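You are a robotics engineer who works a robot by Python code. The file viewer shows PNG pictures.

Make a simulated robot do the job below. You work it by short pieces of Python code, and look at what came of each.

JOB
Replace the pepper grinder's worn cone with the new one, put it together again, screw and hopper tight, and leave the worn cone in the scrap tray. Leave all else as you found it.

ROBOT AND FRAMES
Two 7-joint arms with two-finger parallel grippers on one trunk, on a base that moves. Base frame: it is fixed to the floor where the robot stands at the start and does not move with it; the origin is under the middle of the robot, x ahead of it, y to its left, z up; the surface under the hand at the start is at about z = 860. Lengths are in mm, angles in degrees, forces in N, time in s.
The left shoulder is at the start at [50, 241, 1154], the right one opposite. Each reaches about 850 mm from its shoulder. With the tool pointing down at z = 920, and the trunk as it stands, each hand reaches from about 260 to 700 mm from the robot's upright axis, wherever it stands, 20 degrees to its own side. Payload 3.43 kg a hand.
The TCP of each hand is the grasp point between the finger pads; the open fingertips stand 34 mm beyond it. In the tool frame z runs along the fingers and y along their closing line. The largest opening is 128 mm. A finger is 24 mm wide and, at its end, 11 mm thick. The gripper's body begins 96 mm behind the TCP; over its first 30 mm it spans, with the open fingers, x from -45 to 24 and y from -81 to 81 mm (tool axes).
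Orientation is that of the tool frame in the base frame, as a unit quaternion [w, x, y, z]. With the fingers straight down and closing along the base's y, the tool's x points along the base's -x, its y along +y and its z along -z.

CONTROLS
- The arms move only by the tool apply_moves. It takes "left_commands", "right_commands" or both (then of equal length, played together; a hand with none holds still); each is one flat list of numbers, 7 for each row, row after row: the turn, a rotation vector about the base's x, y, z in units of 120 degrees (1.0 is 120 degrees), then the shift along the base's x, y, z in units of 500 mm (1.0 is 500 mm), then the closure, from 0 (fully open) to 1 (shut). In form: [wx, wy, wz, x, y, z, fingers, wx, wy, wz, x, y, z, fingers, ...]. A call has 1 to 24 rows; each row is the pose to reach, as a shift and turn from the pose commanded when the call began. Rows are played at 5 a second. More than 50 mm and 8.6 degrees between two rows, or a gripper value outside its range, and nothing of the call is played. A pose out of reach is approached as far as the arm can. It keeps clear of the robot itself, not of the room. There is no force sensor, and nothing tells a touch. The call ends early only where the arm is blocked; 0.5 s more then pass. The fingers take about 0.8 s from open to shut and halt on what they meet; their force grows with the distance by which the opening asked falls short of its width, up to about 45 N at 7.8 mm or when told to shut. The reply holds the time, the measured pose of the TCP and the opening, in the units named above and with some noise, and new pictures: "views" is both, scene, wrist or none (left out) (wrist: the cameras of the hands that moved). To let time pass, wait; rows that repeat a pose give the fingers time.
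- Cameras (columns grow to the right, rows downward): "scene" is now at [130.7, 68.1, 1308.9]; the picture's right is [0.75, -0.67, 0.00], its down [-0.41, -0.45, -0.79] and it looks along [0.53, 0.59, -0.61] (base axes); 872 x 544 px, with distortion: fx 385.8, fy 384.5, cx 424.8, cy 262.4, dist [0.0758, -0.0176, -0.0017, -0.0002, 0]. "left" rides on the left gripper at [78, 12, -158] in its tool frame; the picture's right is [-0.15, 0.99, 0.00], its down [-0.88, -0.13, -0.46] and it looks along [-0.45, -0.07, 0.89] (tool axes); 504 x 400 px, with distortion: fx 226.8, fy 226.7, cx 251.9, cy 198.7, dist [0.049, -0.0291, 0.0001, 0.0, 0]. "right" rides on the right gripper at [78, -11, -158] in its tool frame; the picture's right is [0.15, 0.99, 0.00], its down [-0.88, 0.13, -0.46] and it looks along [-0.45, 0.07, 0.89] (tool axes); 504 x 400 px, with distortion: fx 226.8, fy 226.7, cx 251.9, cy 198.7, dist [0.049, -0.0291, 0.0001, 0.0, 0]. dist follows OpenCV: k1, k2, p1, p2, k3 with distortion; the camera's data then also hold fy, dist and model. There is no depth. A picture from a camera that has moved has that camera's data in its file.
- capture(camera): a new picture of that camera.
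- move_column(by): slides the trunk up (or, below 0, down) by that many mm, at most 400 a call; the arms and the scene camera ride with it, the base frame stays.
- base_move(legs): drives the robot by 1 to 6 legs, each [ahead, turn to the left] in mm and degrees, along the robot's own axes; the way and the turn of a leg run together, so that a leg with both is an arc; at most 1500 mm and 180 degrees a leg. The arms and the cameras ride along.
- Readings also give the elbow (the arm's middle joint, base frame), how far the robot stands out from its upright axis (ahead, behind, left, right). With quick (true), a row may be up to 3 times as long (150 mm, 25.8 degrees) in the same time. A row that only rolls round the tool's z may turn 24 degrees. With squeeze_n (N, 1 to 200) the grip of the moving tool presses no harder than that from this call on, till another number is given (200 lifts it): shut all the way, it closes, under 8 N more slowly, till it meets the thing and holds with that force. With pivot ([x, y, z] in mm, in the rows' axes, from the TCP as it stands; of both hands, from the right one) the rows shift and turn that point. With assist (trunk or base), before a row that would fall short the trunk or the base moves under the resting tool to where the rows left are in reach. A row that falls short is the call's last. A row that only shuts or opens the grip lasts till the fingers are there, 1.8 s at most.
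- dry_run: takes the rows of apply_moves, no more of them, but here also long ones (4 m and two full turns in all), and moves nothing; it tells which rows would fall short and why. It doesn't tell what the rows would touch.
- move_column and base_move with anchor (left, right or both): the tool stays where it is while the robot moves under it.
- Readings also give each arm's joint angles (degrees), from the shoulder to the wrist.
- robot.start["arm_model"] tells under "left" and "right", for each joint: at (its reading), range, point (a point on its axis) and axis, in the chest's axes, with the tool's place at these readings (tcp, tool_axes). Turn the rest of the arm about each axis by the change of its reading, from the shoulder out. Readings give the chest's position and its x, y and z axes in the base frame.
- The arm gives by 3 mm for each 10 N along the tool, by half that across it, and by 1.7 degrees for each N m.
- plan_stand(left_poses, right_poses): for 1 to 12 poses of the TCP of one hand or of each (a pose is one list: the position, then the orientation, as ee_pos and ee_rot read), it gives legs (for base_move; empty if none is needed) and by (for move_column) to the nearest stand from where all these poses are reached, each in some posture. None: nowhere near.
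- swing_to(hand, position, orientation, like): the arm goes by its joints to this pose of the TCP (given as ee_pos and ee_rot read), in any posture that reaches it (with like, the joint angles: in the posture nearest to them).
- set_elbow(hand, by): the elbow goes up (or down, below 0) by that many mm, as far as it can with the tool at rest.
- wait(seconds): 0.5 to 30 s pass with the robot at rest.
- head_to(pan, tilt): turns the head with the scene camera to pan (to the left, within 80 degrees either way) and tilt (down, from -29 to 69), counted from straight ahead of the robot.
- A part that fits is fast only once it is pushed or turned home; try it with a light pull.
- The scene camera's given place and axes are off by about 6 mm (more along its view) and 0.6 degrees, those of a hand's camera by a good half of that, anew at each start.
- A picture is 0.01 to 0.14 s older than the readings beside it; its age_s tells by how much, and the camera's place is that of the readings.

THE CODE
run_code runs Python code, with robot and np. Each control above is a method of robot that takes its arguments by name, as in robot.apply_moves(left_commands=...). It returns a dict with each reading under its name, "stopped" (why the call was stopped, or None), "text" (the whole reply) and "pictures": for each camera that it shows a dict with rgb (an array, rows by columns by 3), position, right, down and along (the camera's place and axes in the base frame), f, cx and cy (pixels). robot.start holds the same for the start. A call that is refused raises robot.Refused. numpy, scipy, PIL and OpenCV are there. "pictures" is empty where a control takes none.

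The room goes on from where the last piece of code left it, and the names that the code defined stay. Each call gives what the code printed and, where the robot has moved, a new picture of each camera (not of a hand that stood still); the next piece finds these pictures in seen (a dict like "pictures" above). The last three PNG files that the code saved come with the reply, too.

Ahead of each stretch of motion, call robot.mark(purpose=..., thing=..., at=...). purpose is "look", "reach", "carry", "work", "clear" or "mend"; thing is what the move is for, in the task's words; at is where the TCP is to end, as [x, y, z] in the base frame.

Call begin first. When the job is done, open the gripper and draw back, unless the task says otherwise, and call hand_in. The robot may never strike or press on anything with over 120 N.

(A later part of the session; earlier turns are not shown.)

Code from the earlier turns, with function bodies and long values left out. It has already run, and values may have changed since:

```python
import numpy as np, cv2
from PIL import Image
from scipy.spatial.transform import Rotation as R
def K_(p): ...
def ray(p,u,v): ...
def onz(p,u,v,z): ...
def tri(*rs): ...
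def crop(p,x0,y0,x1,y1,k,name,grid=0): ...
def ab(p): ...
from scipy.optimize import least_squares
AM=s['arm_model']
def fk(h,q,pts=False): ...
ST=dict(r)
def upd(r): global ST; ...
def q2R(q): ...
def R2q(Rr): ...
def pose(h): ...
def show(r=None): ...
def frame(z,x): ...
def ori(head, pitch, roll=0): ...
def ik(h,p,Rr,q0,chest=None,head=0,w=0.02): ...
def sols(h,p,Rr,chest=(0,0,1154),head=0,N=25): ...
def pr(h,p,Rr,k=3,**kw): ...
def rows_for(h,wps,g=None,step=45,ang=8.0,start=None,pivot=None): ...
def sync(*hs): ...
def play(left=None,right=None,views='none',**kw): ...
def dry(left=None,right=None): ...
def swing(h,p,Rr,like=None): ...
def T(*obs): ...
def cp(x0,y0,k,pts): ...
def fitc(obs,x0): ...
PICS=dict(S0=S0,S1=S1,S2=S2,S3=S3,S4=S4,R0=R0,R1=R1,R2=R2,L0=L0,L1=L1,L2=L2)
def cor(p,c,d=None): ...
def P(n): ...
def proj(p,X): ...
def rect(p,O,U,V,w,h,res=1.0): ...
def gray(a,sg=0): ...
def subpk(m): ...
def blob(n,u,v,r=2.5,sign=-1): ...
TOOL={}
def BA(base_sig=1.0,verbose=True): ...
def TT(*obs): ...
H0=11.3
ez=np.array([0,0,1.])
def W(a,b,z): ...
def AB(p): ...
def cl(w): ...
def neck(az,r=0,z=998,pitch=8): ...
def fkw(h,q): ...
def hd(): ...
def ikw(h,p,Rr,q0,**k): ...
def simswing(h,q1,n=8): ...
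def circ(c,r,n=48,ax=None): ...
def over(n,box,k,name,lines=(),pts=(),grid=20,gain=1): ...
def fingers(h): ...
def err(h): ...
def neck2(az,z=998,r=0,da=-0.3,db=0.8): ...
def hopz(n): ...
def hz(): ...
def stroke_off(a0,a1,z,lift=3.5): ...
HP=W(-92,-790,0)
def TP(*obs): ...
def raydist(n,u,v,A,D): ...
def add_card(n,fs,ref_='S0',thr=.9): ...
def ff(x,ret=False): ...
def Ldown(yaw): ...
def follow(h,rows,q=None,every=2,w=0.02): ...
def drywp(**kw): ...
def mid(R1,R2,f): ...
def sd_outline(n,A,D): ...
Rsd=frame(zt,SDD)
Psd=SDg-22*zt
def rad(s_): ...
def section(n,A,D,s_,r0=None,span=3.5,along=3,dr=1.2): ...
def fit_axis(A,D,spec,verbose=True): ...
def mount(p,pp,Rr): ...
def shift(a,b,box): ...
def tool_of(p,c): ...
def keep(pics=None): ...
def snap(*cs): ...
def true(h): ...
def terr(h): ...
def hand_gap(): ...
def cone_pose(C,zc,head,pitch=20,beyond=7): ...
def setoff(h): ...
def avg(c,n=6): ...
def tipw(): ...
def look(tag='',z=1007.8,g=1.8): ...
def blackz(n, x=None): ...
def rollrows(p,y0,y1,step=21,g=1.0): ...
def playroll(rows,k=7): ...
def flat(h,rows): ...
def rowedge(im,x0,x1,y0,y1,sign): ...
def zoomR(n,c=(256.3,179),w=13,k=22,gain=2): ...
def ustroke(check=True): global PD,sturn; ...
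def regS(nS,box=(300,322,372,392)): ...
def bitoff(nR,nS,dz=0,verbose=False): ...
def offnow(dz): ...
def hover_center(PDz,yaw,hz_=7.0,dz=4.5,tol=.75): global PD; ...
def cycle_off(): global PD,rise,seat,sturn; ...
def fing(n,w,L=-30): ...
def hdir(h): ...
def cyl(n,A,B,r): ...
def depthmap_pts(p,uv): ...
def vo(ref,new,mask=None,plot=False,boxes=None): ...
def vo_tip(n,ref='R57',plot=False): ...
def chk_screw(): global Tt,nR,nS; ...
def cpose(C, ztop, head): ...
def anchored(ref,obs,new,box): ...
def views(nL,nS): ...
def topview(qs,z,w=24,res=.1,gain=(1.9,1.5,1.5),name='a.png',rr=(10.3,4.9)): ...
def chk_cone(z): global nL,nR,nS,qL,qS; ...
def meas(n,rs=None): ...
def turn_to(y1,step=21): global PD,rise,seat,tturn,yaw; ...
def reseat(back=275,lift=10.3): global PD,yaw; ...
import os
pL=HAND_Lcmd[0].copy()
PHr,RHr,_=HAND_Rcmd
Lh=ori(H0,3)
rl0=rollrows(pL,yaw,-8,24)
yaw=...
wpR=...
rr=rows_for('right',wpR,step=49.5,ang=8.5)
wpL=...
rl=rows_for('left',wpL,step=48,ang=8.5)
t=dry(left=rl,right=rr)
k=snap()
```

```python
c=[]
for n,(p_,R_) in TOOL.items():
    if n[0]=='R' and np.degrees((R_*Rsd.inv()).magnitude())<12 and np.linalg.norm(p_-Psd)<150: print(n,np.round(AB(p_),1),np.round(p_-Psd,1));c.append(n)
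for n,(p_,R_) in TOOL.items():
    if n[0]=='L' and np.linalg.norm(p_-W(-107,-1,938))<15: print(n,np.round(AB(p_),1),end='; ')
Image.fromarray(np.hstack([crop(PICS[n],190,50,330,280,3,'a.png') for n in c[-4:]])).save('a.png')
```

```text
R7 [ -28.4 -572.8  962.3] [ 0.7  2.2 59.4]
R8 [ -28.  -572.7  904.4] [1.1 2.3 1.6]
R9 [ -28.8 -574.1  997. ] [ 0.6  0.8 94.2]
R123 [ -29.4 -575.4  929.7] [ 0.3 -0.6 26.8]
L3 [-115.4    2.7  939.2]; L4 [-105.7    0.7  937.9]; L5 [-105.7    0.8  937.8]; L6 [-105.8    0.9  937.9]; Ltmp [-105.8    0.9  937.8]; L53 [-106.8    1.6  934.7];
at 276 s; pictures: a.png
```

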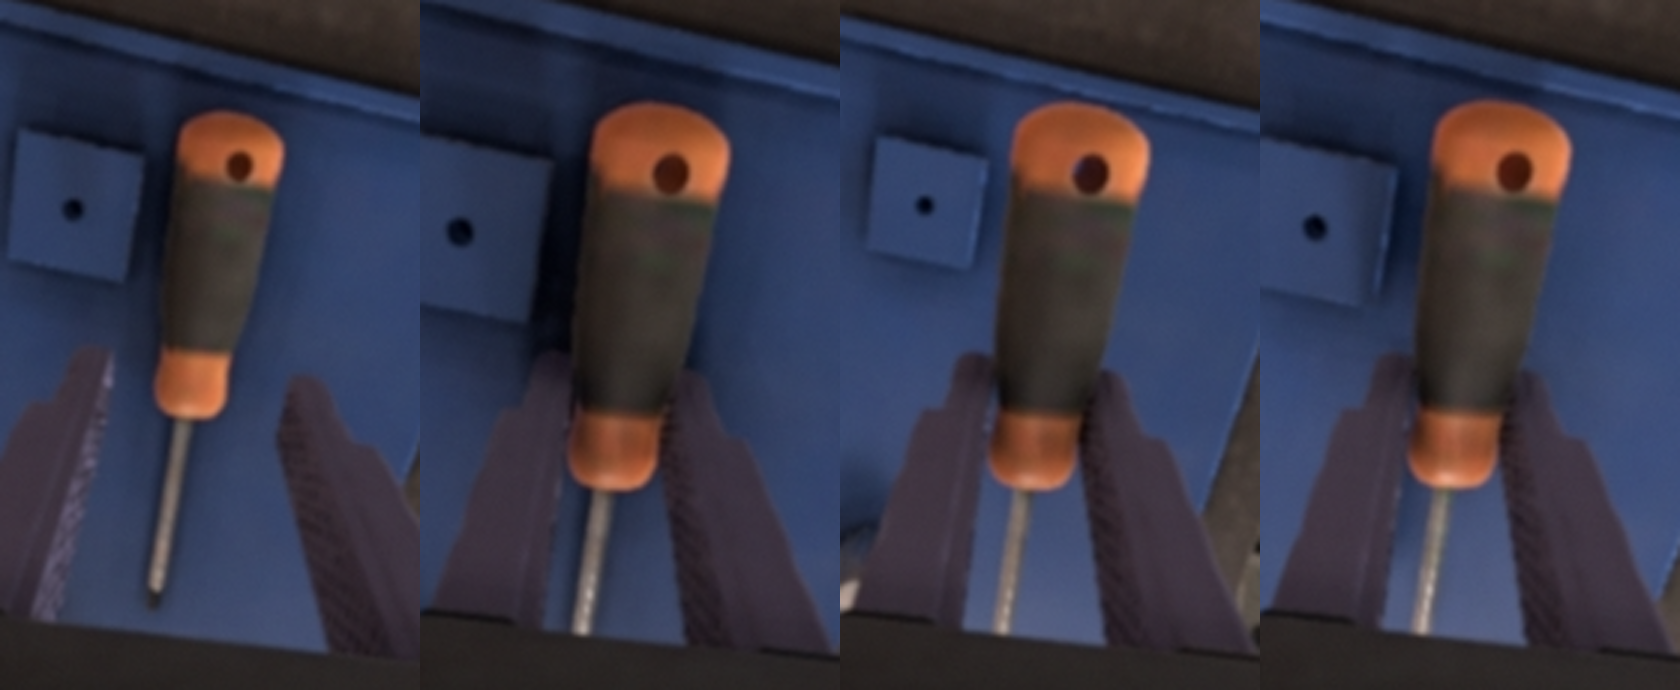

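```python
print(np.round(AB(HP),1),HP)
for n,(p_,R_) in TOOL.items():
    if n[0]=='R' and np.linalg.norm(p_[:2]-HP[:2])<130: print(n,np.round(AB(p_),1),np.round(p_,1),np.round(R_.as_matrix()[:,2],2))
q0=ikw('right',Psd,Rsd,np.array(ST['right_joint angles']))[0]
wpH=[(Psd+55*ez,Rsd,cl(48)),(W(-35,-550,1015),mid(Rsd,ori(H0+15,20),.35),cl(60)),(W(-90,-575,1015),mid(Rsd,ori(H0+15,20),.85),cl(70)),(W(-197,-715,985),ori(H0+5,14),cl(90)),(W(-195,-785,925),ori(H0,14),cl(90)),(W(-140,-790,892),ori(H0,8),cl(90)),(HP+885*ez,ori(H0,8),cl(90))]
rr=rows_for('right',wpH,start=(Psd,Rsd),step=49,ang=8.4);print(len(rr))
q1=follow('right',rr,q=q0)
wpC=[(HP+950*ez,ori(H0,8),1.0),(W(-50,-450,1040),ori(H0+35,8),1.0),(W(-10,-120,1062),ori(H0+80,8),1.0),(W(0,0,1058),ori(H0+104,8),1.0),(W(0,0,1003),ori(H0+104,8),1.0),(W(0,0,1003),ori(H0+36,8),1.0)]
rc=rows_for('right',wpC,start=(HP+885*ez,ori(H0,8)),step=49,ang=8.4);print(len(rc))
q2=follow('right',rc,q=q1)
```

```text
[ -91.7 -790.3    0. ] [ 539.33 -192.52    0.  ]
R5 [ -92.  -787.9  899.5] [ 538.5 -190.2  899.5] [ 0.97  0.2  -0.14]
R6 [-193.3 -784.1  925.5] [ 438.5 -206.4  925.5] [ 0.95  0.19 -0.24]
R1 [-130.2 -677.2 1166.5] [ 479.4  -89.2 1166.5] [ 0.53  0.76 -0.37]
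23
0 [ -30. -575.  930.] [  91.   61. -102.   89.   88.  -80.  -63.] 0 [ 219. -502.   -2.]
2 [ -31. -570.  969.] [  95.   63. -101.   97.   84.  -83.  -64.] 0 [ 206. -509.   10.]
4 [ -33. -560.  992.] [  98.   67. -101.  110.   74.  -81.  -67.] 0 [ 186. -520.   15.]
6 [ -35. -550. 1015.] [  99.   72. -101.  121.   63.  -78.  -72.] 0 [ 164. -530.   15.]
8 [ -51. -557. 1015.] [  97.   82. -104.  131.   49.  -70.  -80.] 0 [ 112. -545.    3.]
10 [ -66. -564. 1015.] [  94.   94. -107.  138.   34.  -56.  -89.] 0 [  50. -552.   -6.]
12 [ -82. -571. 1015.] [  90.  105. -112.  139.   19.  -37.  -98.] 0 [ -11. -546.   -8.]
14 [-117. -610. 1008.] [  93.  119. -121.  134.    4.  -14. -104.] 0 [ -86. -520.  -18.]
16 [-170. -680.  992.] [  99.  135. -127.  123.   -3.   10. -112.] 0 [-151. -473.  -46.]
18 [-196. -750.  955.] [ 109.  138. -133.  106.   -4.   25. -118.] 0 [-153. -461.  -84.]
20 [-168. -788.  908.] [ 127.  136. -144.   90.   -7.   29. -120.] 0 [-113. -464. -142.]
22 [ -92. -790.  885.] [ 155.  144. -144.   78.  -48.   37.  -95.] 14 [ -37. -433. -228.]
31
0 [ -92. -790.  918.] [ 152.  144. -143.   84.  -48.   33.  -91.] 0 [ -48. -435. -222.]
2 [ -86. -748.  961.] [ 145.  140. -142.   96.  -49.   28.  -84.] 0 [ -70. -449. -197.]
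4 [ -76. -663.  984.] [ 146.  143. -144.  107.  -63.   31.  -71.] 0 [ -72. -438. -208.]
6 [ -66. -578. 1006.] [ 148.  144. -144.  117.  -75.   37.  -58.] 20 [ -66. -433. -215.]
8 [ -55. -493. 1029.] [ 151.  144. -144.  127.  -81.   45.  -47.] 51 [ -56. -433. -220.]
10 [ -44. -403. 1043.] [ 153.  144. -144.  134.  -81.   53.  -42.] 100 [ -45. -433. -225.]
12 [ -33. -309. 1049.] [ 105.   64. -138.  120.  -96.  -25.   -6.] 0 [ 196. -514.   24.]
14 [ -21. -214. 1056.] [ 104.   45. -135.  111. -103.  -29.    8.] 0 [ 276. -451.   42.]
16 [ -10. -120. 1062.] [ 105.   25. -136.   95. -112.  -37.   26.] 0 [ 332. -358.   58.]
18 [  -3.  -40. 1059.] [ 101.    4. -141.   68. -124.  -54.   48.] 0 [ 357. -251.   45.]
20 [   0.    0. 1030.] [  91.   -8. -144.   43. -129.  -67.   58.] 0 [ 356. -187.  -12.]
22 [   0.    0. 1003.] [  90.   -4. -140.   54. -125.  -55.   49.] 0 [ 359. -208.  -13.]
24 [   0.    0. 1003.] [  90.    6. -129.   75. -110.  -33.   25.] 0 [ 360. -258.  -13.]
26 [   0.    0. 1003.] [  90.    8. -126.   88.  -62.  -31.  -22.] 0 [ 359. -266.  -14.]
28 [   0.    0. 1003.] [  93.    1. -130.   94.  -29.  -49.  -43.] 0 [ 360. -230.    2.]
30 [   0.    0. 1003.] [  91.   -6. -127.   95.  -11.  -66.  -53.] 0 [ 357. -192.   -8.]
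at 276 s; pictures: none, as the robot has not moved
```

```python
def sols(h,p,Rr,n=60,seed=0):
    lo,hi=np.array(AM[h]['range']).T;rg=np.random.default_rng(seed);out=[]
    for i in range(n):
        q,e,el=ikw(h,p,Rr,lo+(hi-lo)*rg.uniform(.05,.95,7),w=.002)
        if e<1: out.append((np.minimum(q-lo,hi-q).min(),q,el))
    out.sort(key=lambda x:(x[1][5]>0,x[1][0]))
    last=None
    for m,q,el in out:
        if last is None or np.abs(q-last).max()>14: print('  ',round(m),np.round(q),np.round(el));last=q
    return out
for nm,(p_,R_) in dict(hop=(HP+885*ez,ori(H0,8)),pre=(W(-195,-785,925),ori(H0,14)),mid=(W(-50,-450,1040),ori(H0+35,8)),n284=neck(284,0,1003),n216=neck(216,0,1003)).items():
    print(nm);sols('right',p_,R_)
```

```text
hop
   25 [ -41.   70.   -0.   78. -125.  -39.   18.] [  -6. -532.  -95.]
   6 [ -38.   56.   14.   78. -158.  -30.   37.] [ -38. -501. -146.]
   3 [-31.  43.  26.  78. 161. -30.  65.] [ -46. -460. -198.]
   23 [-26.  37.  32.  78. 141. -34.  78.] [ -40. -435. -225.]
   40 [ -3.  17.  59.  78.  92. -60.  96.] [  44. -346. -292.]
   58 [ 14.  85. -78.  78. -96. -57.   9.] [  64. -549.  -42.]
   33 [ 15.  10.  80.  78.  68. -80.  92.] [ 134. -313. -291.]
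   58 [ 16.  85. -80.  78. -96. -57.   9.] [  65. -549.  -42.]
   32 [ 17.   9.  82.  78.  66. -82.  91.] [ 142. -311. -288.]
   55 [ 27.  86. -92.  78. -95. -58.   9.] [  69. -549.  -40.]
   22 [ 30.   9.  96.  78.  50. -93.  84.] [ 202. -310. -262.]
   38 [  42.   85. -109.   78.  -93.  -59.    9.] [  75. -549.  -37.]
   12 [  46.   13.  113.   78.   29. -103.   72.] [ 258. -329. -214.]
   30 [  49.   85. -117.   78.  -92.  -60.    9.] [  78. -549.  -36.]
   13 [  64.   84. -134.   78.  -90.  -61.    9.] [  86. -548.  -33.]
   7 [  68.   28.  138.   78.  -11. -108.   44.] [ 292. -400. -114.]
   3 [  72.   83. -144.   78.  -88.  -63.    9.] [  92. -547.  -30.]
   3 [ 157.   97.  144.   78. -102.  -52.   10.] [  46. -547.  -52.]
   21 [ -39.   61.    9.   78.   35.   33. -151.] [ -30. -513. -128.]
   3 [ -34.   80.  -20.   78.   73.   49. -169.] [  31. -545.  -62.]
   32 [ -34.   48.   21.   78.   -3.   29. -126.] [ -46. -477. -178.]
   49 [-16.  26.  44.  78. -67.  45. -89.] [ -11. -389. -266.]
   39 [ -2.  16.  61.  78. -90.  62. -84.] [  50. -342. -294.]
   34 [  10.   11.   73.   78. -105.   74.  -86.] [ 106. -319. -295.]
   3 [  52.   16.  120.   78. -161.  106. -115.] [ 275. -344. -189.]
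   3 [  72.   33.  144.   78.  159.  106. -142.] [ 287. -420.  -92.]
pre
   3 [-59.  40.  44.  96. 161. -29.  73.] [-140. -450. -129.]
   16 [-50.  32.  48.  96. 136. -35.  91.] [-135. -419. -174.]
   37 [-17.  14.  69.  96.  91. -68. 109.] [ -32. -332. -286.]
   17 [ 12.   8.  92.  96.  65. -98. 102.] [ 114. -307. -297.]
   44 [ 16. 103. -94.  96. -94. -65.   7.] [  36. -548.   47.]
   4 [  27.   10.  103.   96.   49. -111.   94.] [ 182. -316. -271.]
   21 [  59.  107. -126.   96. -106.  -53.   10.] [ -20. -542.   28.]
   9 [  84.  115. -138.   96. -121.  -42.   16.] [ -71. -527.   -3.]
   3 [  88.   47.  139.   96.  -47. -112.   23.] [ 252. -477.  -21.]
   3 [ 108.  130. -140.   96. -161.  -29.   43.] [-125. -487.  -72.]
   4 [ 124.  143. -135.   96.  151.  -30.   80.] [-140. -440. -145.]
   13 [126.  69. 134.  96. -76. -86.   9.] [ 137. -536.   46.]
   3 [167.  77. 108.  96. -88. -72.   7.] [  68. -547.   51.]
   3 [ -63.   43.   42.   96.   -8.   28. -116.] [-138. -462. -112.]
   29 [-37.  23.  56.  96. -67.  47. -77.] [-108. -379. -229.]
   36 [-15.  13.  71.  96. -91.  71. -71.] [ -20. -328. -290.]
   29 [  -0.    9.   82.   96. -104.   86.  -73.] [  50. -310. -303.]
   3 [  29.   11.  104.   96. -133.  112.  -87.] [ 190. -318. -266.]
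   3 [  67.  109. -131.   96.   70.   50. -169.] [ -35. -539.   21.]
   7 [  97.   54.  140.   96.  123.  105. -163.] [ 224. -498.    7.]
   9 [ 114.  135. -138.   96.    0.   28. -122.] [-135. -470. -100.]
   3 [ 115.   64.  138.   96.  110.   92. -169.] [ 168. -526.   38.]
   3 [ 125.  144. -134.   96.  -33.   31.  -97.] [-139. -435. -152.]
mid
   19 [-40. 119. -11. 125. -83. -50. -11.] [ 158. -515.   99.]
   5 [ -34.   73.   10.  125. -159.   -5.   42.] [  18. -539.  -83.]
   3 [-32.  70.  10. 125. 161.  -5.  80.] [  11. -534.  -98.]
   19 [-29.  63.  11. 125. 117. -10. 121.] [   1. -520. -128.]
   19 [-11.  19.  25. 125.  81. -57. 134.] [  12. -350. -289.]
   19 [ -0.   0.  35. 125.  72. -78. 129.] [  64. -255. -310.]
   3 [  20.  -20.   55.  125.   57. -105.  116.] [ 162. -151. -275.]
   19 [ 30.  92. -64. 125. -99. -21. -11.] [  62. -552.   -4.]
   19 [ 48.  91. -82. 125. -99. -20. -10.] [  61. -552.   -6.]
   19 [ 63.  91. -97. 125. -99. -20. -10.] [  60. -552.   -8.]
   19 [  79.   92. -113.  125. -100.  -19.  -10.] [  58. -552.  -10.]
   15 [  99.   92. -132.  125. -101.  -19.  -10.] [  56. -552.  -13.]
   19 [ -35.   74.   10.  125.   30.    5. -146.] [  19. -540.  -79.]
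   19 [ -33.   71.   10.  125.   -0.    5. -118.] [  14. -536.  -91.]
   19 [-32.  70.  10. 125. -22.   5. -96.] [  11. -533.  -99.]
   5 [-32. 103. -10. 125.  90.  34. 167.] [ 102. -544.   47.]
   19 [-30.  64.  11. 125. -59.   9. -62.] [   2. -522. -123.]
   19 [-22.  45.  15. 125. -87.  29. -44.] [ -14. -463. -208.]
   19 [-16.  29.  21. 125. -95.  46. -44.] [  -4. -398. -263.]
   19 [   3.   -4.   38.  125. -110.   84.  -53.] [  82. -232. -309.]
   3 [  4.  92. -39. 125.  82.  22. 169.] [  65. -551.    1.]
   3 [  19.  -20.   54.  125. -122.  105.  -63.] [ 160. -152. -277.]
n284
   3 [ 50. -20.  -2.  38.  71. -87.  90.] [ 287. -134. -170.]
   9 [ 51. -14. -19.  38.  88. -81.  91.] [ 295. -158. -171.]
   16 [ 56.  -7. -45.  38. 116. -72.  90.] [ 313. -191. -158.]
   20 [ 61.  -3. -63.  38. 135. -67.  86.] [ 325. -206. -141.]
   8 [ 67.  -1. -81.  38. 156. -64.  80.] [ 336. -214. -118.]
   3 [  79.   -3. -118.   38. -161.  -63.   66.] [ 351. -205.  -68.]
   15 [  83.   -6. -132.   38. -145.  -65.   61.] [ 353. -194.  -51.]
   3 [  50.  -20.   -2.   38. -109.   87.  -90.] [ 287. -134. -170.]
   10 [ 52. -13. -22.  38. -89.  80. -89.] [ 297. -162. -170.]
   16 [ 57.  -7. -46.  38. -64.  72. -91.] [ 313. -191. -157.]
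   20 [ 62.  -3. -66.  38. -42.  66. -95.] [ 327. -208. -137.]
   22 [  71.   -1.  -92.   38.  -12.   62. -104.] [ 342. -215. -103.]
   21 [  75.   -2. -104.   38.    3.   62. -109.] [ 347. -213.  -86.]
   14 [  83.   -7. -133.   38.   37.   66. -119.] [ 353. -192.  -49.]
n216
   12 [  15.  -11.  -47.   95.  -20.  -33. -158.] [ 140. -168. -288.]
   21 [  27.   -2.  -59.   95.  -26.  -39. -134.] [ 197. -213. -272.]
   27 [  42.    4.  -76.   95.  -27.  -47. -111.] [ 263. -246. -226.]
   25 [  75.    2. -110.   95.  -19.  -61.  -73.] [ 348. -236.  -87.]
   3 [ 105.  -20. -143.   95.   -2.  -68.  -31.] [ 332. -124.   58.]
   3 [ 13. -12. -45.  95. 161.  33.  19.] [ 133. -161. -289.]
   9 [ 25.  -3. -58.  95. 155.  38.  42.] [ 189. -207. -276.]
   11 [ 41.   4. -75.  95. 153.  47.  67.] [ 258. -244. -231.]
   9 [ 56.   6. -91.  95. 155.  54.  86.] [ 308. -254. -172.]
at 276 s; pictures: none, as the robot has not moved
```

```python
full=[(Psd,Rsd,1.0)]+wpH+wpC+[(*neck(284,0,1003),0.4)]
t=drywp(right=full)
r=robot.dry_run(right_commands=flat('right',[(np.array(w[0]),w[1],0.5) for w in full[:8]]));print(r.keys(),r['text'])
```

```text
right hand would fall short: row 10, 11, 12, 13, 14, 15 (row 10: joint 2, 3 at its end (1 is at the shoulder); short by 145.0 mm and 16.0 degrees; another posture of the arm reaches the last pose; with assist the robot looks for a place from which the rows are in reach)
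dict_keys(['stopped', 'text', 'every row is in reach', 'pictures']) every row is in reach
at 276 s; pictures: scene
```

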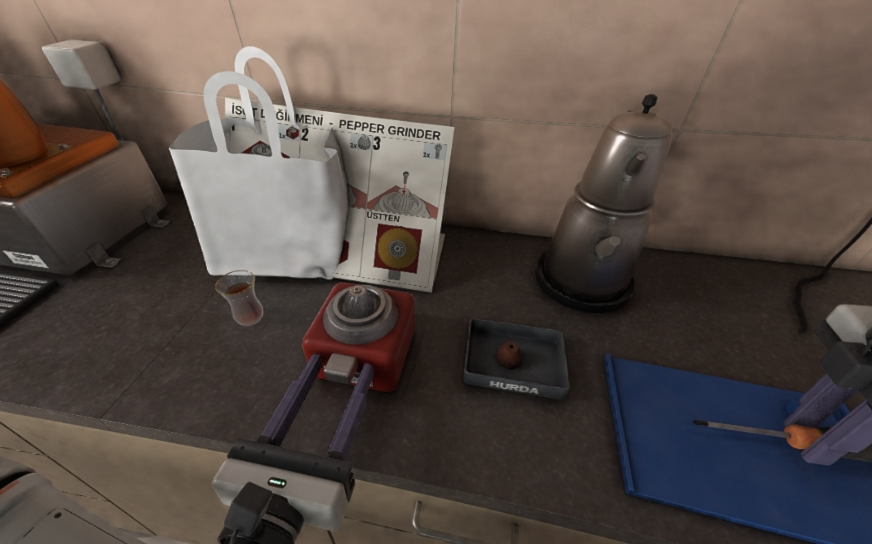

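```python
robot.mark(purpose='carry',thing='screwdriver',at=[float(x) for x in Psd])
pS=W(-106.2,-1.8,940)
r=play(right=rows_for('right',[(Psd+6*ez,Rsd,1.0,1),(Psd+.3*ez,Rsd,1.0,1)]),left=rows_for('left',[(pS,Lh,cl(48),2)]))
print(terr('left'),terr('right'))
robot.mark(purpose='clear',thing='screwdriver',at=[float(x) for x in Psd])
r=play(right=rows_for('right',[(None,None,cl(46),1)]),left=rows_for('left',[(None,None,1.0,1)]))
show();print(terr('left'),terr('right'))
k=snap();print(k)
```

```text
(array([-0. ,  1.4, -1.8]), array([0.14, 0.  , 0.14]), 48.2) (array([-0.2,  1.2,  1.1]), array([-0.2 ,  0.21,  0.23]), 27.3)
t 278.4 stopped None
left [371.2, 580.0, 937.6] z [ 0.98  0.19 -0.05] x [0.05 0.01 1.  ] w 35.8 q [47.3, 47.7, -115.8, 127.2, -56.0, -97.1, -69.7] elb [117.7, 809.5, 1067.1]
right [556.9, 29.6, 903.1] z [ 0.01 -0.06 -1.  ] x [ 0.24 -0.97  0.06] w 45.6 q [87.5, 59.5, -102.5, 87.9, 86.2, -77.0, -63.3] elb [318.8, -126.0, 1214.0]
base [2.9, 318.0, 11.3] out [554.0, 280.0, 527.0, 562.0] chest [3.7, 320.6, 1225.7] [-396.0, 5.0]
(array([-0.6,  3.9, -2.7]), array([ 0.03,  0.04, -0.11]), 35.8) (array([0.2, 2.7, 1.6]), array([-0.2 ,  0.11,  0.25]), 45.6)
{'S': 'S119', 'L': 'L54', 'R': 'R124'}
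at 278 s; pictures: scene, right, left
```

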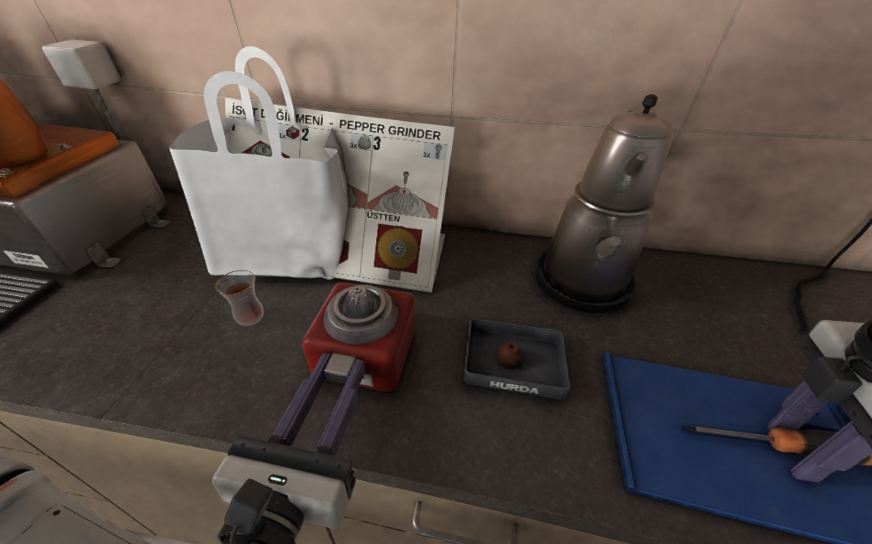

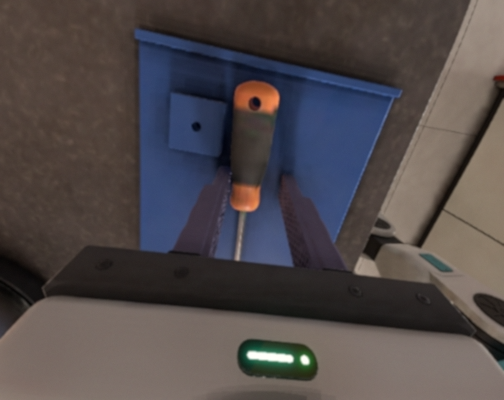

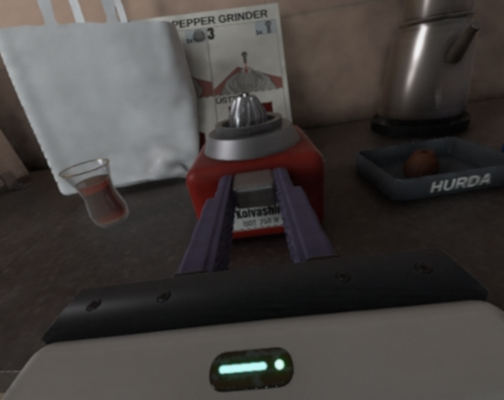

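```python
k2=snap('right')
Image.fromarray(np.hstack([crop(PICS[n],120,10,420,280,2,'a.png',20) for n in ['R8','R124',k2['R']]])).save('a.png')
for n in ['R8','R124']:
    p=P(n);print(n,np.round(AB(p['position']),1),np.round(p['along'],4),np.round(p['right'],4), np.round(proj(p,W(20,-618,886)),1))
ims=[]
for n in ['S112','S117','S118','S119']:
    ims.append(crop(np.clip(PICS[n]['rgb']*1.6,0,255).astype(np.uint8),590,340,872,544,1.6,'b.png',20))
Image.fromarray(np.hstack(ims)).save('b.png')
```

```text
R8 [ -11.4 -645.4 1068. ] [-0.16  0.38 -0.91] [-0.93 -0.37  0.01] [[203.5 126.9]]
R124 [ -12.6 -644.  1068.6] [-0.16  0.37 -0.91] [-0.93 -0.37  0.01] [[202.4 125.3]]
at 278 s; pictures: a.png, b.png
```

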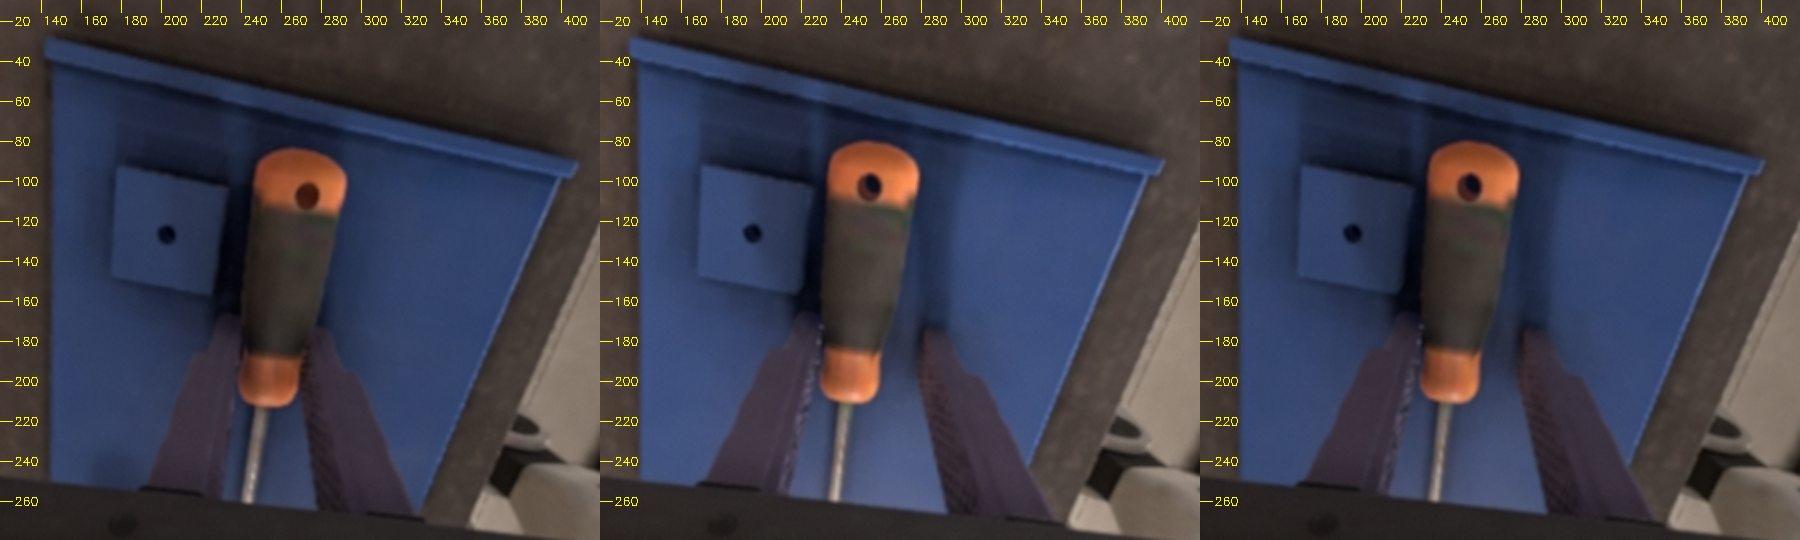

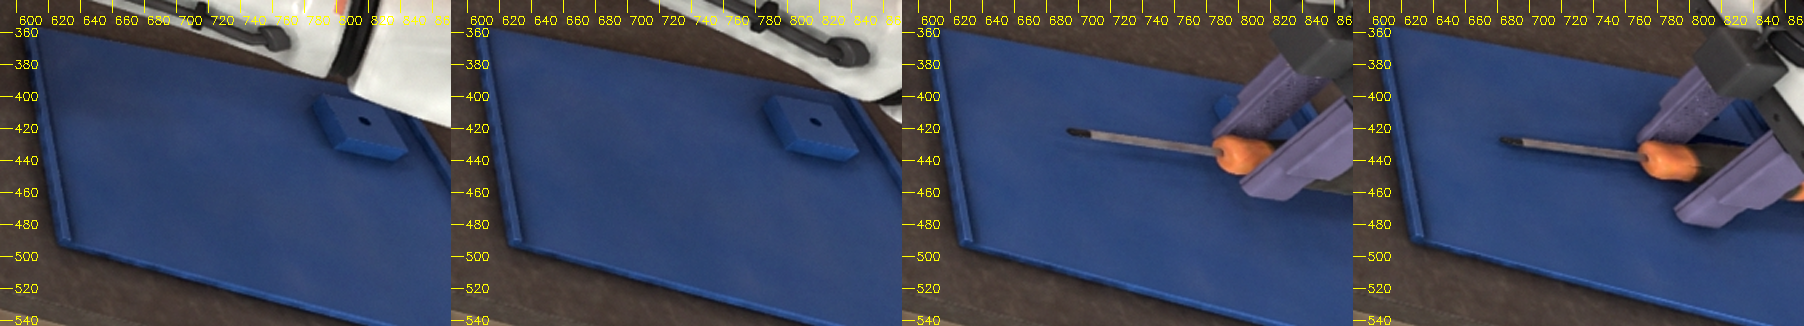

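```python
def ik_el(h,p,Rr,q0,elz):
    chest=np.array(ST['chest position']);C=R.from_euler('z',hd(),degrees=True);pc=C.inv().apply(p-chest);Rc=C.inv()*Rr
    lo,hi=np.array(AM[h]['range']).T;q=np.array(q0,float);z0=fk(h,q,True)[2][3][2]
    for zt in np.linspace(z0,elz,8)[1:]:
        qq=q.copy()
        def f(x):
            pp,Ro,Pt=fk(h,x,True);return np.r_[pp-pc,300*(R.from_matrix(Ro)*Rc.inv()).as_rotvec(),.1*(Pt[3][2]-zt),.005*(x-qq)]
        q=least_squares(f,np.clip(q,lo+3.1,hi-3.1),bounds=(lo+3,hi-3)).x
    return q
qn=np.array(ST['right_joint angles'])
Ra=ori(H0+15,20)
A1=[(Psd+55*ez,Rsd,cl(46)),(W(-10,-560,1000),mid(Rsd,Ra,.5),cl(60))]
ra=rows_for('right',A1,step=49,ang=8.4);qa=follow('right',ra,q=qn)
for elz in(-120,-200):
    qb=ik_el('right',ra[-1][0],ra[-1][1],qa,elz);print('elbow',elz,np.round(qb),np.round(fk('right',qb,True)[2][3]))
    B1=[(W(-90,-585,1005),mid(Rsd,Ra,.9),cl(70))]+wpH[3:]
    rb=rows_for('right',B1,start=ra[-1][:2],g=cl(60),step=49,ang=8.4);qc=follow('right',rb,q=qb)
    qd=follow('right',rc,q=qc,every=3)
```

```text
0 [ -30. -575.  930.] [  90.   61. -101.   89.   87.  -80.  -63.] 0 [ 219. -502.   -3.]
2 [ -27. -573.  964.] [  94.   63. -101.   96.   83.  -82.  -65.] 0 [ 208. -508.    8.]
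4 [ -21. -568.  976.] [  95.   67. -102.  106.   72.  -78.  -69.] 0 [ 190. -518.    9.]
6 [ -16. -564.  988.] [  96.   71. -103.  115.   60.  -73.  -74.] 0 [ 169. -528.    7.]
8 [ -10. -560. 1000.] [  95.   76. -104.  122.   48.  -65.  -81.] 0 [ 143. -538.    3.]
elbow -120 [ 27.  64. -25. 122.  40. -83. -99.] [ 132. -516. -120.]
0 [ -23. -564. 1001.] [ 19.  73. -23. 127.  38. -71. -99.] 0 [  99. -535.  -88.]
2 [ -50. -572. 1002.] [ 12.  97. -34. 133.  21. -43. -81.] 0 [  60. -550.   31.]
4 [ -77. -581. 1004.] [ 24. 107. -60. 134. -19. -28. -58.] 0 [  30. -543.   70.]
6 [-117. -618. 1000.] [ 35. 113. -83. 130. -68. -28. -23.] 0 [  -7. -535.   85.]
8 [-170. -682.  990.] [ 30. 116. -94. 121. -95. -46.  -2.] 0 [ -12. -528.  102.]
10 [-196. -750.  955.] [  29.  109. -102.  106.  -99.  -59.    5.] 0 [   5. -540.   72.]
12 [-168. -788.  908.] [  30.   97. -104.   90.  -95.  -63.    7.] 0 [  37. -551.   12.]
14 [ -92. -790.  885.] [  34.   85. -101.   78.  -94.  -58.    9.] 0 [  72. -549.  -39.]
0 [ -92. -790.  918.] [ 36.  91. -99.  84. -95. -55.   9.] 0 [  56. -551.  -13.]
3 [ -81. -705.  972.] [  39.   99.  -93.  102. -100.  -46.    4.] 0 [  29. -550.   23.]
6 [ -66. -578. 1006.] [  42.   99.  -88.  116. -103.  -35.   -2.] 0 [  30. -550.   23.]
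9 [ -50. -450. 1040.] [ 47.  91. -81. 125. -99. -20. -10.] 0 [  61. -552.   -6.]
12 [ -33. -309. 1049.] [  67.   71.  -93.  120. -123.  -10.   13.] 0 [ 159. -528.  -47.]
15 [ -16. -167. 1059.] [  89.   43. -114.  104. -135.  -19.   35.] 0 [ 288. -440.  -11.]
18 [  -3.  -40. 1059.] [  94.   11. -124.   68. -145.  -47.   57.] 0 [ 358. -284.    8.]
21 [   0.    0. 1003.] [  82.   -5. -128.   38. -149.  -65.   62.] 0 [ 353. -197.  -55.]
24 [   0.    0. 1003.] [  80.   12. -111.   75. -138.  -23.   40.] 0 [ 351. -287.  -62.]
27 [   0.    0. 1003.] [  42.   11.  -67.   92. -161.   19.   24.] 0 [ 263. -285. -222.]
30 [   0.    0. 1003.] [   4.  -20.  -30.   94. -161.   25.  -33.] 39 [  87. -126. -286.]
elbow -200 [  18.   46.   -7.  122.   30.  -94. -115.] [ 138. -462. -200.]
0 [ -23. -564. 1001.] [   9.   49.   -1.  127.   31.  -86. -120.] 0 [ 100. -475. -198.]
2 [ -50. -572. 1002.] [ -14.   49.   16.  133.   33.  -67. -134.] 0 [  21. -479. -197.]
4 [ -77. -581. 1004.] [ -34.   46.   31.  134.   44.  -46. -156.] 0 [ -51. -471. -183.]
6 [-117. -618. 1000.] [ -63.   50.   45.  131.   56.  -17. -169.] 4 [-111. -488.  -98.]
8 [-170. -682.  990.] [ -63.   41.   41.  126.   45.   -6. -169.] 52 [-143. -455. -115.]
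10 [-196. -750.  955.] [-57.  33.  50. 106. -42.  31. -87.] 0 [-155. -421. -149.]
12 [-168. -788.  908.] [-42.  33.  43.  90. -42.  35. -95.] 0 [-108. -422. -198.]
14 [ -92. -790.  885.] [ -25.   35.   34.   78.  -43.   35. -100.] 0 [ -38. -430. -231.]
0 [ -92. -790.  918.] [-29.  38.  35.  84. -43.  31. -94.] 0 [ -51. -442. -214.]
3 [ -81. -705.  972.] [-39.  43.  35. 102. -44.  25. -86.] 0 [ -76. -461. -180.]
6 [ -66. -578. 1006.] [-42.  51.  28. 116. -46.  18. -81.] 0 [ -64. -488. -151.]
9 [ -50. -450. 1040.] [-31.  67.  10. 125. -45.   7. -75.] 0 [   6. -528. -111.]
12 [ -33. -309. 1049.] [ 25.  65. -44. 120. -63.  11. -56.] 0 [ 124. -516. -125.]
15 [ -16. -167. 1059.] [ 44.  40. -55. 104. -68.  29. -54.] 0 [ 232. -427. -170.]
18 [  -3.  -40. 1059.] [ 56.  11. -55.  68. -58.  55. -74.] 0 [ 310. -283. -165.]
21 [   0.    0. 1003.] [ 59.  -5. -54.  37. -54.  70. -92.] 0 [ 319. -199. -149.]
24 [   0.    0. 1003.] [ 48.  10. -61.  75. -68.  32. -68.] 0 [ 286. -277. -199.]
27 [   0.    0. 1003.] [  27.    1.  -46.   92. -140.   28.  -18.] 0 [ 203. -234. -270.]
30 [   0.    0. 1003.] [   4.  -20.  -30.   94. -161.   25.  -33.] 39 [  87. -126. -286.]
at 278 s; pictures: none, as the robot has not moved
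```

```python
def bodypts(p,Rr,w=90):
    L=[[x,y,z] for x in(-12,12) for y in(-w/2-11,w/2+11) for z in(34,-30,-96)]+[[x,y,z] for x in(-45,24) for y in(-81,0,81) for z in(-96,-126,-170)]+[[95,y,z] for y in(-35,15) for z in(-140,-180)]
    return p+Rr.apply(L)
def clear(h,p,Rr,Pt=None,w=46):
    X=np.array([AB(x) for x in bodypts(p,Rr,w)])
    dc=np.where(X[:,0]>-160,X[:,2]-890,np.hypot(X[:,0]+160,np.maximum(X[:,2]-860,0))).min()
    rr_=np.hypot(X[:,0]+92,X[:,1]+790);dh=np.hypot(np.maximum(rr_-62,0),np.maximum(X[:,2]-970,0)).min()
    return round(dc),round(dh)
def sw(q0,q1,n=11):
    for f in np.linspace(0,1,n):
        p,Rr,Pt=fkw('right',q0+(q1-q0)*f);M=Rr.as_matrix();print('  ',np.round(AB(p)),'z',np.round(M[:,2],2),'x',np.round(M[:,0],2),'elb',np.round(AB(Pt[3])),clear('right',p,Rr))
qs=ikw('right',Psd+70*ez,Rsd,qn)[0]
for tgt,like in (((W(-205,-780,945),ori(H0,14)),[-25,17,64,96,-83,62,-72]),((W(-205,-780,945),ori(H0,14)),[-5,10,80,96,-100,82,-72]),((W(-60,-560,1010),ori(H0+10,15)),[0,20,30,125,-90,50,-50])):
    q1=ikw('right',*tgt,np.array(like,float),w=.05)[0];print(np.round(qs),np.round(q1));sw(qs,q1)
```

```text
[  95.   61. -100.   90.   89.  -86.  -64.] [-26.  16.  66. 100. -82.  62. -68.]
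   [ -30. -575.  973.] z [ 0.01 -0.05 -1.  ] x [ 0.23 -0.97  0.06] elb [-302. -687. 1236.] (48, 140)
   [  73. -521.  992.] z [ 0.4   0.08 -0.91] x [ 0.35 -0.93  0.07] elb [-283. -673. 1204.] (57, 193)
   [ 149. -467. 1045.] z [ 0.69  0.26 -0.68] x [ 0.43 -0.9   0.09] elb [-273. -658. 1166.] (106, 246)
   [ 191. -440. 1117.] z [ 0.85  0.39 -0.34] x [ 0.45 -0.88  0.12] elb [-274. -643. 1122.] (179, 268)
   [ 198. -455. 1185.] z [0.91 0.41 0.01] x [ 0.4  -0.9   0.18] elb [-287. -628. 1077.] (205, 268)
   [ 174. -505. 1228.] z [0.89 0.34 0.3 ] x [ 0.26 -0.93  0.27] elb [-313. -613. 1034.] (200, 238)
   [ 128. -568. 1233.] z [0.84 0.26 0.48] x [ 0.06 -0.92  0.4 ] elb [-352. -598.  996.] (180, 177)
   [  70. -627. 1201.] z [0.81 0.25 0.54] x [-0.14 -0.8   0.58] elb [-402. -582.  967.] (144, 107)
   [   4. -678. 1135.] z [0.85 0.28 0.44] x [-0.22 -0.57  0.79] elb [-460. -565.  949.] (100, 20)
   [ -79. -727. 1043.] z [0.94 0.29 0.17] x [-0.1  -0.25  0.96] elb [-524. -546.  946.] (77, 3)
   [-205. -780.  945.] z [ 0.95  0.19 -0.24] x [0.24 0.05 0.97] elb [-589. -526.  959.] (67, 19)
[  95.   61. -100.   90.   89.  -86.  -64.] [  -6.   10.   80.  100. -100.   83.  -69.]
   [ -30. -575.  973.] z [ 0.01 -0.05 -1.  ] x [ 0.23 -0.97  0.06] elb [-302. -687. 1236.] (48, 140)
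   [  96. -513. 1027.] z [ 0.48  0.11 -0.87] x [ 0.36 -0.93  0.08] elb [-279. -671. 1211.] (90, 212)
   [ 177. -453. 1130.] z [ 0.79  0.33 -0.51] x [ 0.44 -0.89  0.12] elb [-264. -654. 1179.] (192, 286)
   [ 202. -430. 1252.] z [ 0.9   0.44 -0.05] x [ 0.44 -0.88  0.18] elb [-257. -637. 1142.] (280, 329)
   [ 178. -456. 1354.] z [0.83 0.41 0.37] x [ 0.33 -0.91  0.25] elb [-261. -619. 1101.] (317, 348)
   [ 125. -515. 1406.] z [0.68 0.31 0.66] x [ 0.11 -0.94  0.33] elb [-275. -602. 1059.] (334, 333)
   [  66. -578. 1400.] z [0.55 0.27 0.79] x [-0.17 -0.89  0.42] elb [-300. -583. 1018.] (321, 289)
   [  20. -631. 1343.] z [0.55 0.31 0.78] x [-0.41 -0.71  0.57] elb [-336. -564.  982.] (274, 203)
   [ -17. -681. 1240.] z [0.71 0.36 0.61] x [-0.47 -0.41  0.79] elb [-382. -543.  952.] (202, 122)
   [ -77. -735. 1098.] z [0.91 0.33 0.25] x [-0.23 -0.1   0.97] elb [-435. -521.  933.] (139, 59)
   [-205. -780.  945.] z [ 0.95  0.19 -0.24] x [0.24 0.05 0.97] elb [-493. -496.  925.] (67, 19)
[  95.   61. -100.   90.   89.  -86.  -64.] [ -14.   10.   36.  129. -121.   57.  -34.]
   [ -30. -575.  973.] z [ 0.01 -0.05 -1.  ] x [ 0.23 -0.97  0.06] elb [-302. -687. 1236.] (48, 140)
   [  68. -515.  987.] z [ 0.42  0.03 -0.91] x [ 0.36 -0.92  0.13] elb [-280. -671. 1207.] (51, 198)
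   [ 138. -434. 1041.] z [ 0.72  0.24 -0.65] x [ 0.45 -0.87  0.17] elb [-266. -654. 1170.] (101, 267)
   [ 163. -361. 1124.] z [ 0.84  0.46 -0.29] x [ 0.52 -0.83  0.21] elb [-262. -635. 1128.] (176, 314)
   [ 146. -323. 1213.] z [0.82 0.57 0.11] x [ 0.53 -0.81  0.27] elb [-269. -616. 1084.] (216, 350)
   [ 102. -322. 1282.] z [0.7  0.58 0.42] x [ 0.45 -0.81  0.37] elb [-288. -597. 1040.] (236, 361)
   [  51. -342. 1310.] z [0.56 0.57 0.6 ] x [ 0.29 -0.82  0.5 ] elb [-318. -577. 1000.] (245, 345)
   [  15. -368. 1293.] z [0.51 0.6  0.62] x [ 0.08 -0.75  0.66] elb [-359. -556.  966.] (234, 304)
   [   0. -402. 1233.] z [0.6  0.65 0.48] x [-0.08 -0.54  0.84] elb [-409. -535.  942.] (202, 242)
   [ -10. -462. 1133.] z [0.78 0.6  0.17] x [-0.05 -0.22  0.97] elb [-466. -513.  928.] (158, 154)
   [ -60. -560. 1010.] z [ 0.9   0.35 -0.26] x [0.24 0.09 0.97] elb [-525. -490.  928.] (100, 84)
at 278 s; pictures: none, as the robot has not moved
```

```python
def dq(wps):
    r=robot.dry_run(right_commands=flat('right',[(np.array(w[0]),w[1],0.5) for w in wps]));return r['text'][:170]
tail=[(W(-195,-785,925),ori(H0,14)),(HP+885*ez,ori(H0,8)),(HP+950*ez,ori(H0,8)),(W(-50,-450,1040),ori(H0+35,8)),(W(-10,-120,1062),ori(H0+80,8)),neck(284,0,1058),neck(284,0,1003),neck(216,0,1003),neck(284,0,1003)]
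V={}
for hd_,a_,b_,z_ in [(-30,0,-600,985),(-30,40,-600,985),(-10,40,-560,960),(15,40,-560,960),(40,40,-520,985),(-50,0,-620,1010),(-10,60,-620,1020),(15,-60,-480,960),(-20,-60,-520,950)]:
    Rm=ori(H0+hd_,18)
    wps=[(Psd+55*ez,Rsd),(W((a_-30)/2,(b_-575)/2,z_+5),mid(Rsd,Rm,.5)),(W(a_,b_,z_),Rm),(W(-190,-680,965),ori(H0+hd_*.3,14))]+tail
    V[hd_,a_,b_,z_]=wps
    try: print((hd_,a_,b_,z_),dq(wps))
    except robot.Refused as e: print('ref',e)
```

```text
(-30, 0, -600, 985) right hand would fall short: row 12, 13 (row 12: the arm would meet the robot's body; short by 1.0 mm and 14.0 degrees; another posture of the arm reaches the last pose; 
(-30, 40, -600, 985) right hand would fall short: row 12, 13 (row 12: the arm would meet the robot's body; short by 1.0 mm and 14.0 degrees; another posture of the arm reaches the last pose; 
(-10, 40, -560, 960) right hand would fall short: row 12, 13 (row 12: the arm would meet the robot's body; short by 0.0 mm and 14.0 degrees; another posture of the arm reaches the last pose; 
(15, 40, -560, 960) every row is in reach
(40, 40, -520, 985) right hand would fall short: row 8, 9 (row 8: joint 3, 7 at its end (1 is at the shoulder); short by 56.0 mm and 6.0 degrees; another posture of the arm reaches the last 
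(-50, 0, -620, 1010) right hand would fall short: row 12, 13 (row 12: the arm would meet the robot's body; short by 1.0 mm and 14.0 degrees; another posture of the arm reaches the last pose; 
(-10, 60, -620, 1020) right hand would fall short: row 12, 13 (row 12: the arm would meet the robot's body; short by 0.0 mm and 14.0 degrees; another posture of the arm reaches the last pose; 
(15, -60, -480, 960) right hand would fall short: row 12, 13 (row 12: the arm would meet the robot's body; short by 0.0 mm and 14.0 degrees; another posture of the arm reaches the last pose; 
(-20, -60, -520, 950) right hand would fall short: row 12, 13 (row 12: the arm would meet the robot's body; short by 1.0 mm and 14.0 degrees; another posture of the arm reaches the last pose;
at 278 s; pictures: scene
```

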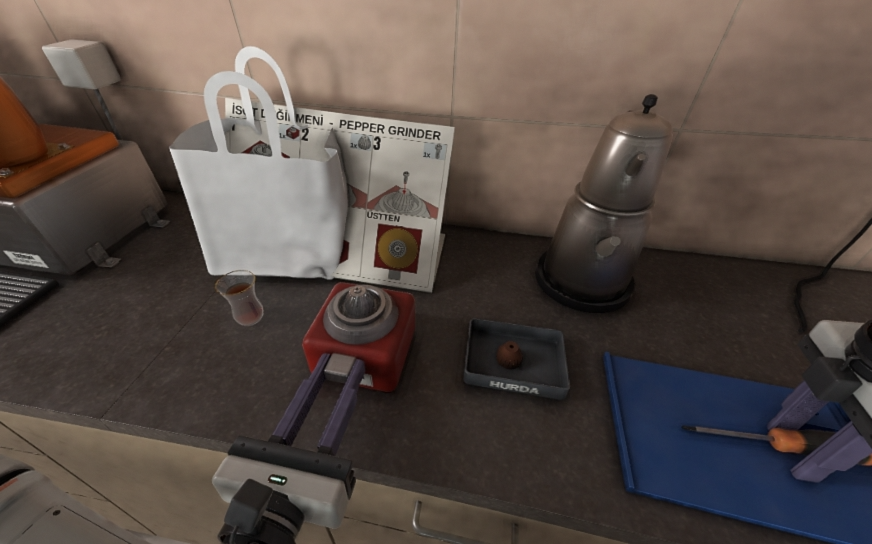

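```python
Rm=ori(H0+15,18);RHP=ori(H0,8)
PG=HP+885*ez
wpH=[(Psd+50*ez,Rsd,cl(46)),(W(5,-567,970),mid(Rsd,Rm,.5),cl(56)),(W(40,-560,962),Rm,cl(66)),(W(-195,-680,960),ori(H0+4.5,14),cl(90)),(W(-195,-780,915),ori(H0,11),cl(90)),(W(-160,-790,895),RHP,cl(90))]
rr=rows_for('right',wpH,step=49.5,ang=8.5);print(len(rr))
def hopd(X):
    r_=np.hypot(X[:,0]+92,X[:,1]+790);z=X[:,2]
    zs=np.linspace(860,970,56);rs=np.interp(zs,[860,906,960,970],[30,30,62,62])
    return np.min(np.hypot(np.maximum(r_[:,None]-rs,0),z[:,None]-zs))
for i,(p_,R_,g_) in enumerate(rr):
    X=np.array([AB(x) for x in bodypts(p_,R_,128*(1-g_))]);o=X[X[:,0]>-160]
    print(i,np.round(AB(p_)),'low',round(o[:,2].min()) if len(o) else None,'hop',round(hopd(X)))
print(dq(wpH+tail[1:]))
t=dry(right=rr)
```

```text
26
0 [ -30. -575.  928.] low 893 hop 128
1 [ -30. -575.  953.] low 918 hop 144
2 [ -25. -574.  955.] low 918 hop 143
3 [ -20. -573.  958.] low 918 hop 141
4 [ -15. -571.  960.] low 918 hop 139
5 [ -10. -570.  963.] low 919 hop 136
6 [  -5. -569.  965.] low 921 hop 130
7 [   0. -568.  968.] low 923 hop 125
8 [   5. -567.  970.] low 926 hop 119
9 [  10. -566.  969.] low 926 hop 112
10 [  15. -565.  968.] low 927 hop 106
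11 [  20. -564.  967.] low 928 hop 101
12 [  25. -563.  965.] low 930 hop 94
13 [  30. -562.  964.] low 933 hop 80
14 [  35. -561.  963.] low 936 hop 65
15 [  40. -560.  962.] low 940 hop 46
16 [   1. -580.  962.] low 940 hop 40
17 [ -38. -600.  961.] low 940 hop 36
18 [ -78. -620.  961.] low 940 hop 45
19 [-117. -640.  961.] low 940 hop 43
20 [-156. -660.  960.] low 940 hop 21
21 [-195. -680.  960.] low 963 hop 23
22 [-195. -713.  945.] low 949 hop 11
23 [-195. -747.  930.] low 935 hop 17
24 [-195. -780.  915.] low 920 hop 37
25 [-160. -790.  895.] low 878 hop 32
every row is in reach
every row is in reach
at 278 s; pictures: scene
```

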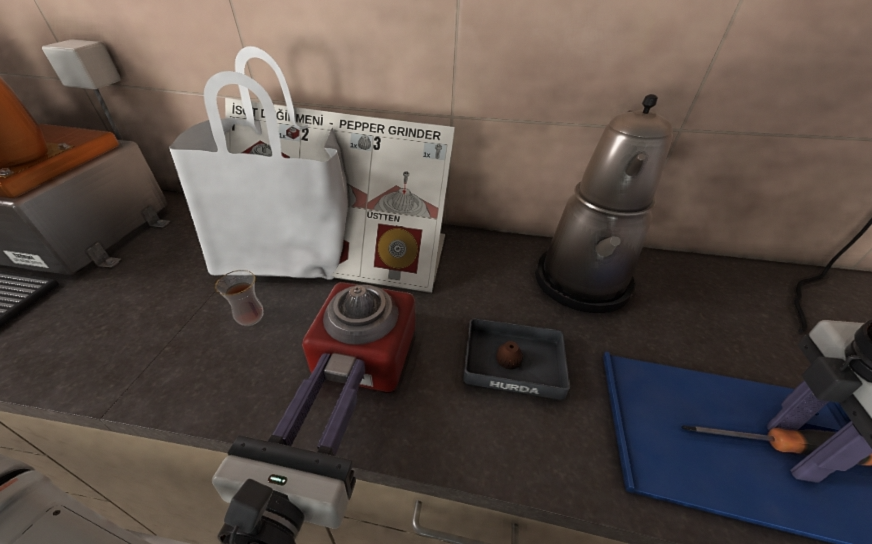

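```python
ok=False
for bm,bm2 in((-540,-625),(-545,-635),(-530,-620)):
    wpH=[(Psd+48*ez,Rsd,cl(46)),(W(5,-560,970),mid(Rsd,Rm,.5),cl(46)),(W(35,bm,962),Rm,cl(46)),(W(-205,bm2,955),ori(H0+4.5,14),cl(60)),(W(-220,-765,918),ori(H0,11),cl(90)),(W(-175,-789,897),RHP,cl(90))]
    rr=rows_for('right',wpH,step=49.8,ang=8.55);ds=[]
    for i,(p_,R_,g_) in enumerate(rr):
        X=np.array([AB(x) for x in bodypts(p_,R_,128*(1-g_))]);ds.append(round(hopd(X)))
    t=dq(wpH+tail[1:]);print(bm,bm2,len(rr),ds,t)
    if 'every' in t and min(ds)>=28: ok=True;break
if ok and 'every' in dry(right=rr):
    robot.mark(purpose='reach',thing='hopper',at=[float(x) for x in PG])
    r=play(right=rr);show();print(terr('right'));k=snap();print(k)
```

```text
-540 -625 26 [144, 144, 143, 143, 139, 134, 130, 125, 120, 115, 111, 108, 96, 83, 66, 67, 68, 78, 93, 85, 85, 49, 36, 49, 41, 38] every row is in reach
every row is in reach
t 285.3 stopped None
left [371.2, 580.0, 937.6] z [ 0.98  0.19 -0.05] x [0.05 0.01 1.  ] w 35.8 q [47.4, 47.8, -115.8, 127.2, -56.1, -96.9, -69.6] elb [118.5, 806.8, 1074.2]
right [456.7, -208.2, 895.4] z [ 0.97  0.19 -0.14] x [0.14 0.02 0.99] w 89.8 q [51.8, 92.7, -128.6, 85.6, -94.1, -69.1, 7.1] elb [150.8, -213.6, 1216.2]
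base [2.9, 318.0, 11.3] out [445.0, 280.0, 527.0, 671.0] chest [3.8, 320.6, 1225.9] [-396.0, 5.0]
(array([-0.2,  0.5, -0.9]), array([ 0.13,  0.03, -0.41]), 89.8)
{'S': 'S120', 'L': 'L55', 'R': 'R126'}
at 285 s; pictures: scene, right
```

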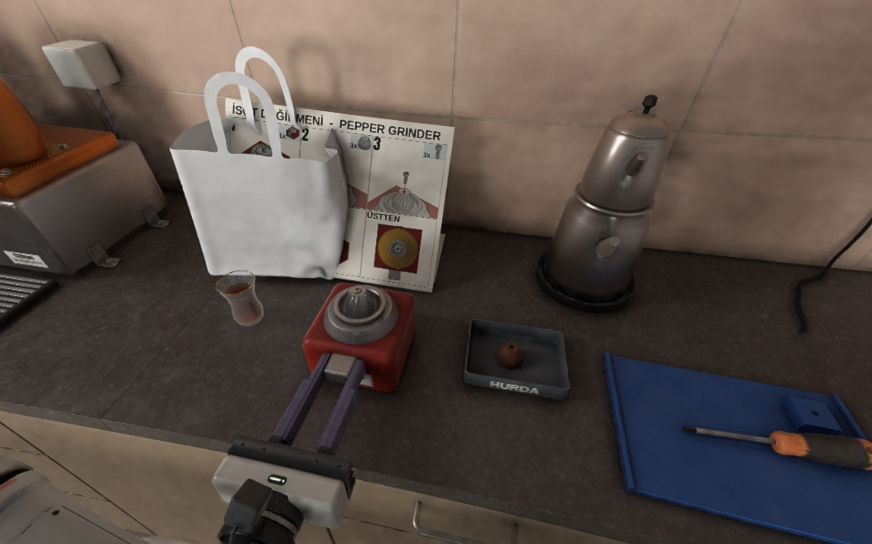

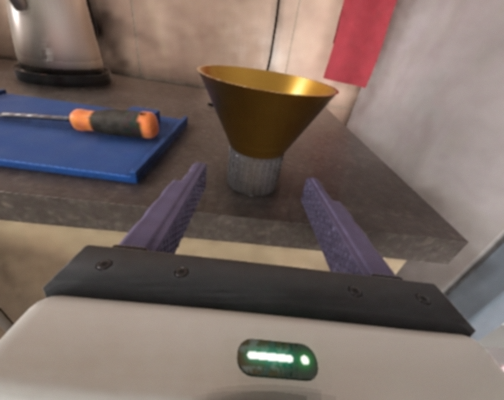

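```python
def ringpts(c,r,z,n=72): return np.array([[c[0]+r*np.cos(t),c[1]+r*np.sin(t),z] for t in np.linspace(0,2*np.pi,n)])
n=avg('right',4)
over(n,(185,50,350,215),5,'a.png',[ringpts(HP,30,860.5),ringpts(HP,30,906.5),ringpts(HP,62,970.5)],grid=20)
over('R6',(185,50,350,215),5,'b.png',[ringpts(HP,30,860.5),ringpts(HP,30,906.5),ringpts(HP,62,970.5)],grid=20)
Image.fromarray(np.hstack([np.array(Image.open('a.png')),np.array(Image.open('b.png'))])).save('a.png');os.remove('b.png')
print(dq(tail[1:]))
print(dq(tail[1:-2]+[neck(a,0,1003) for a in(270,255,240,228,216,228,240,255,270,284,250,216,250,284)]))
```

```text
right hand would fall short: row 7, 8 (row 7: the arm would meet the robot's body; short by 0.0 mm and 13.0 degrees; another posture of the arm reaches the last pose; wit
right hand would fall short: row 11, 12, 18, 19 (row 11: the arm would meet the robot's body; short by 0.0 mm and 13.0 degrees; another posture of the arm reaches the las
at 285 s; pictures: scene, a.png
```

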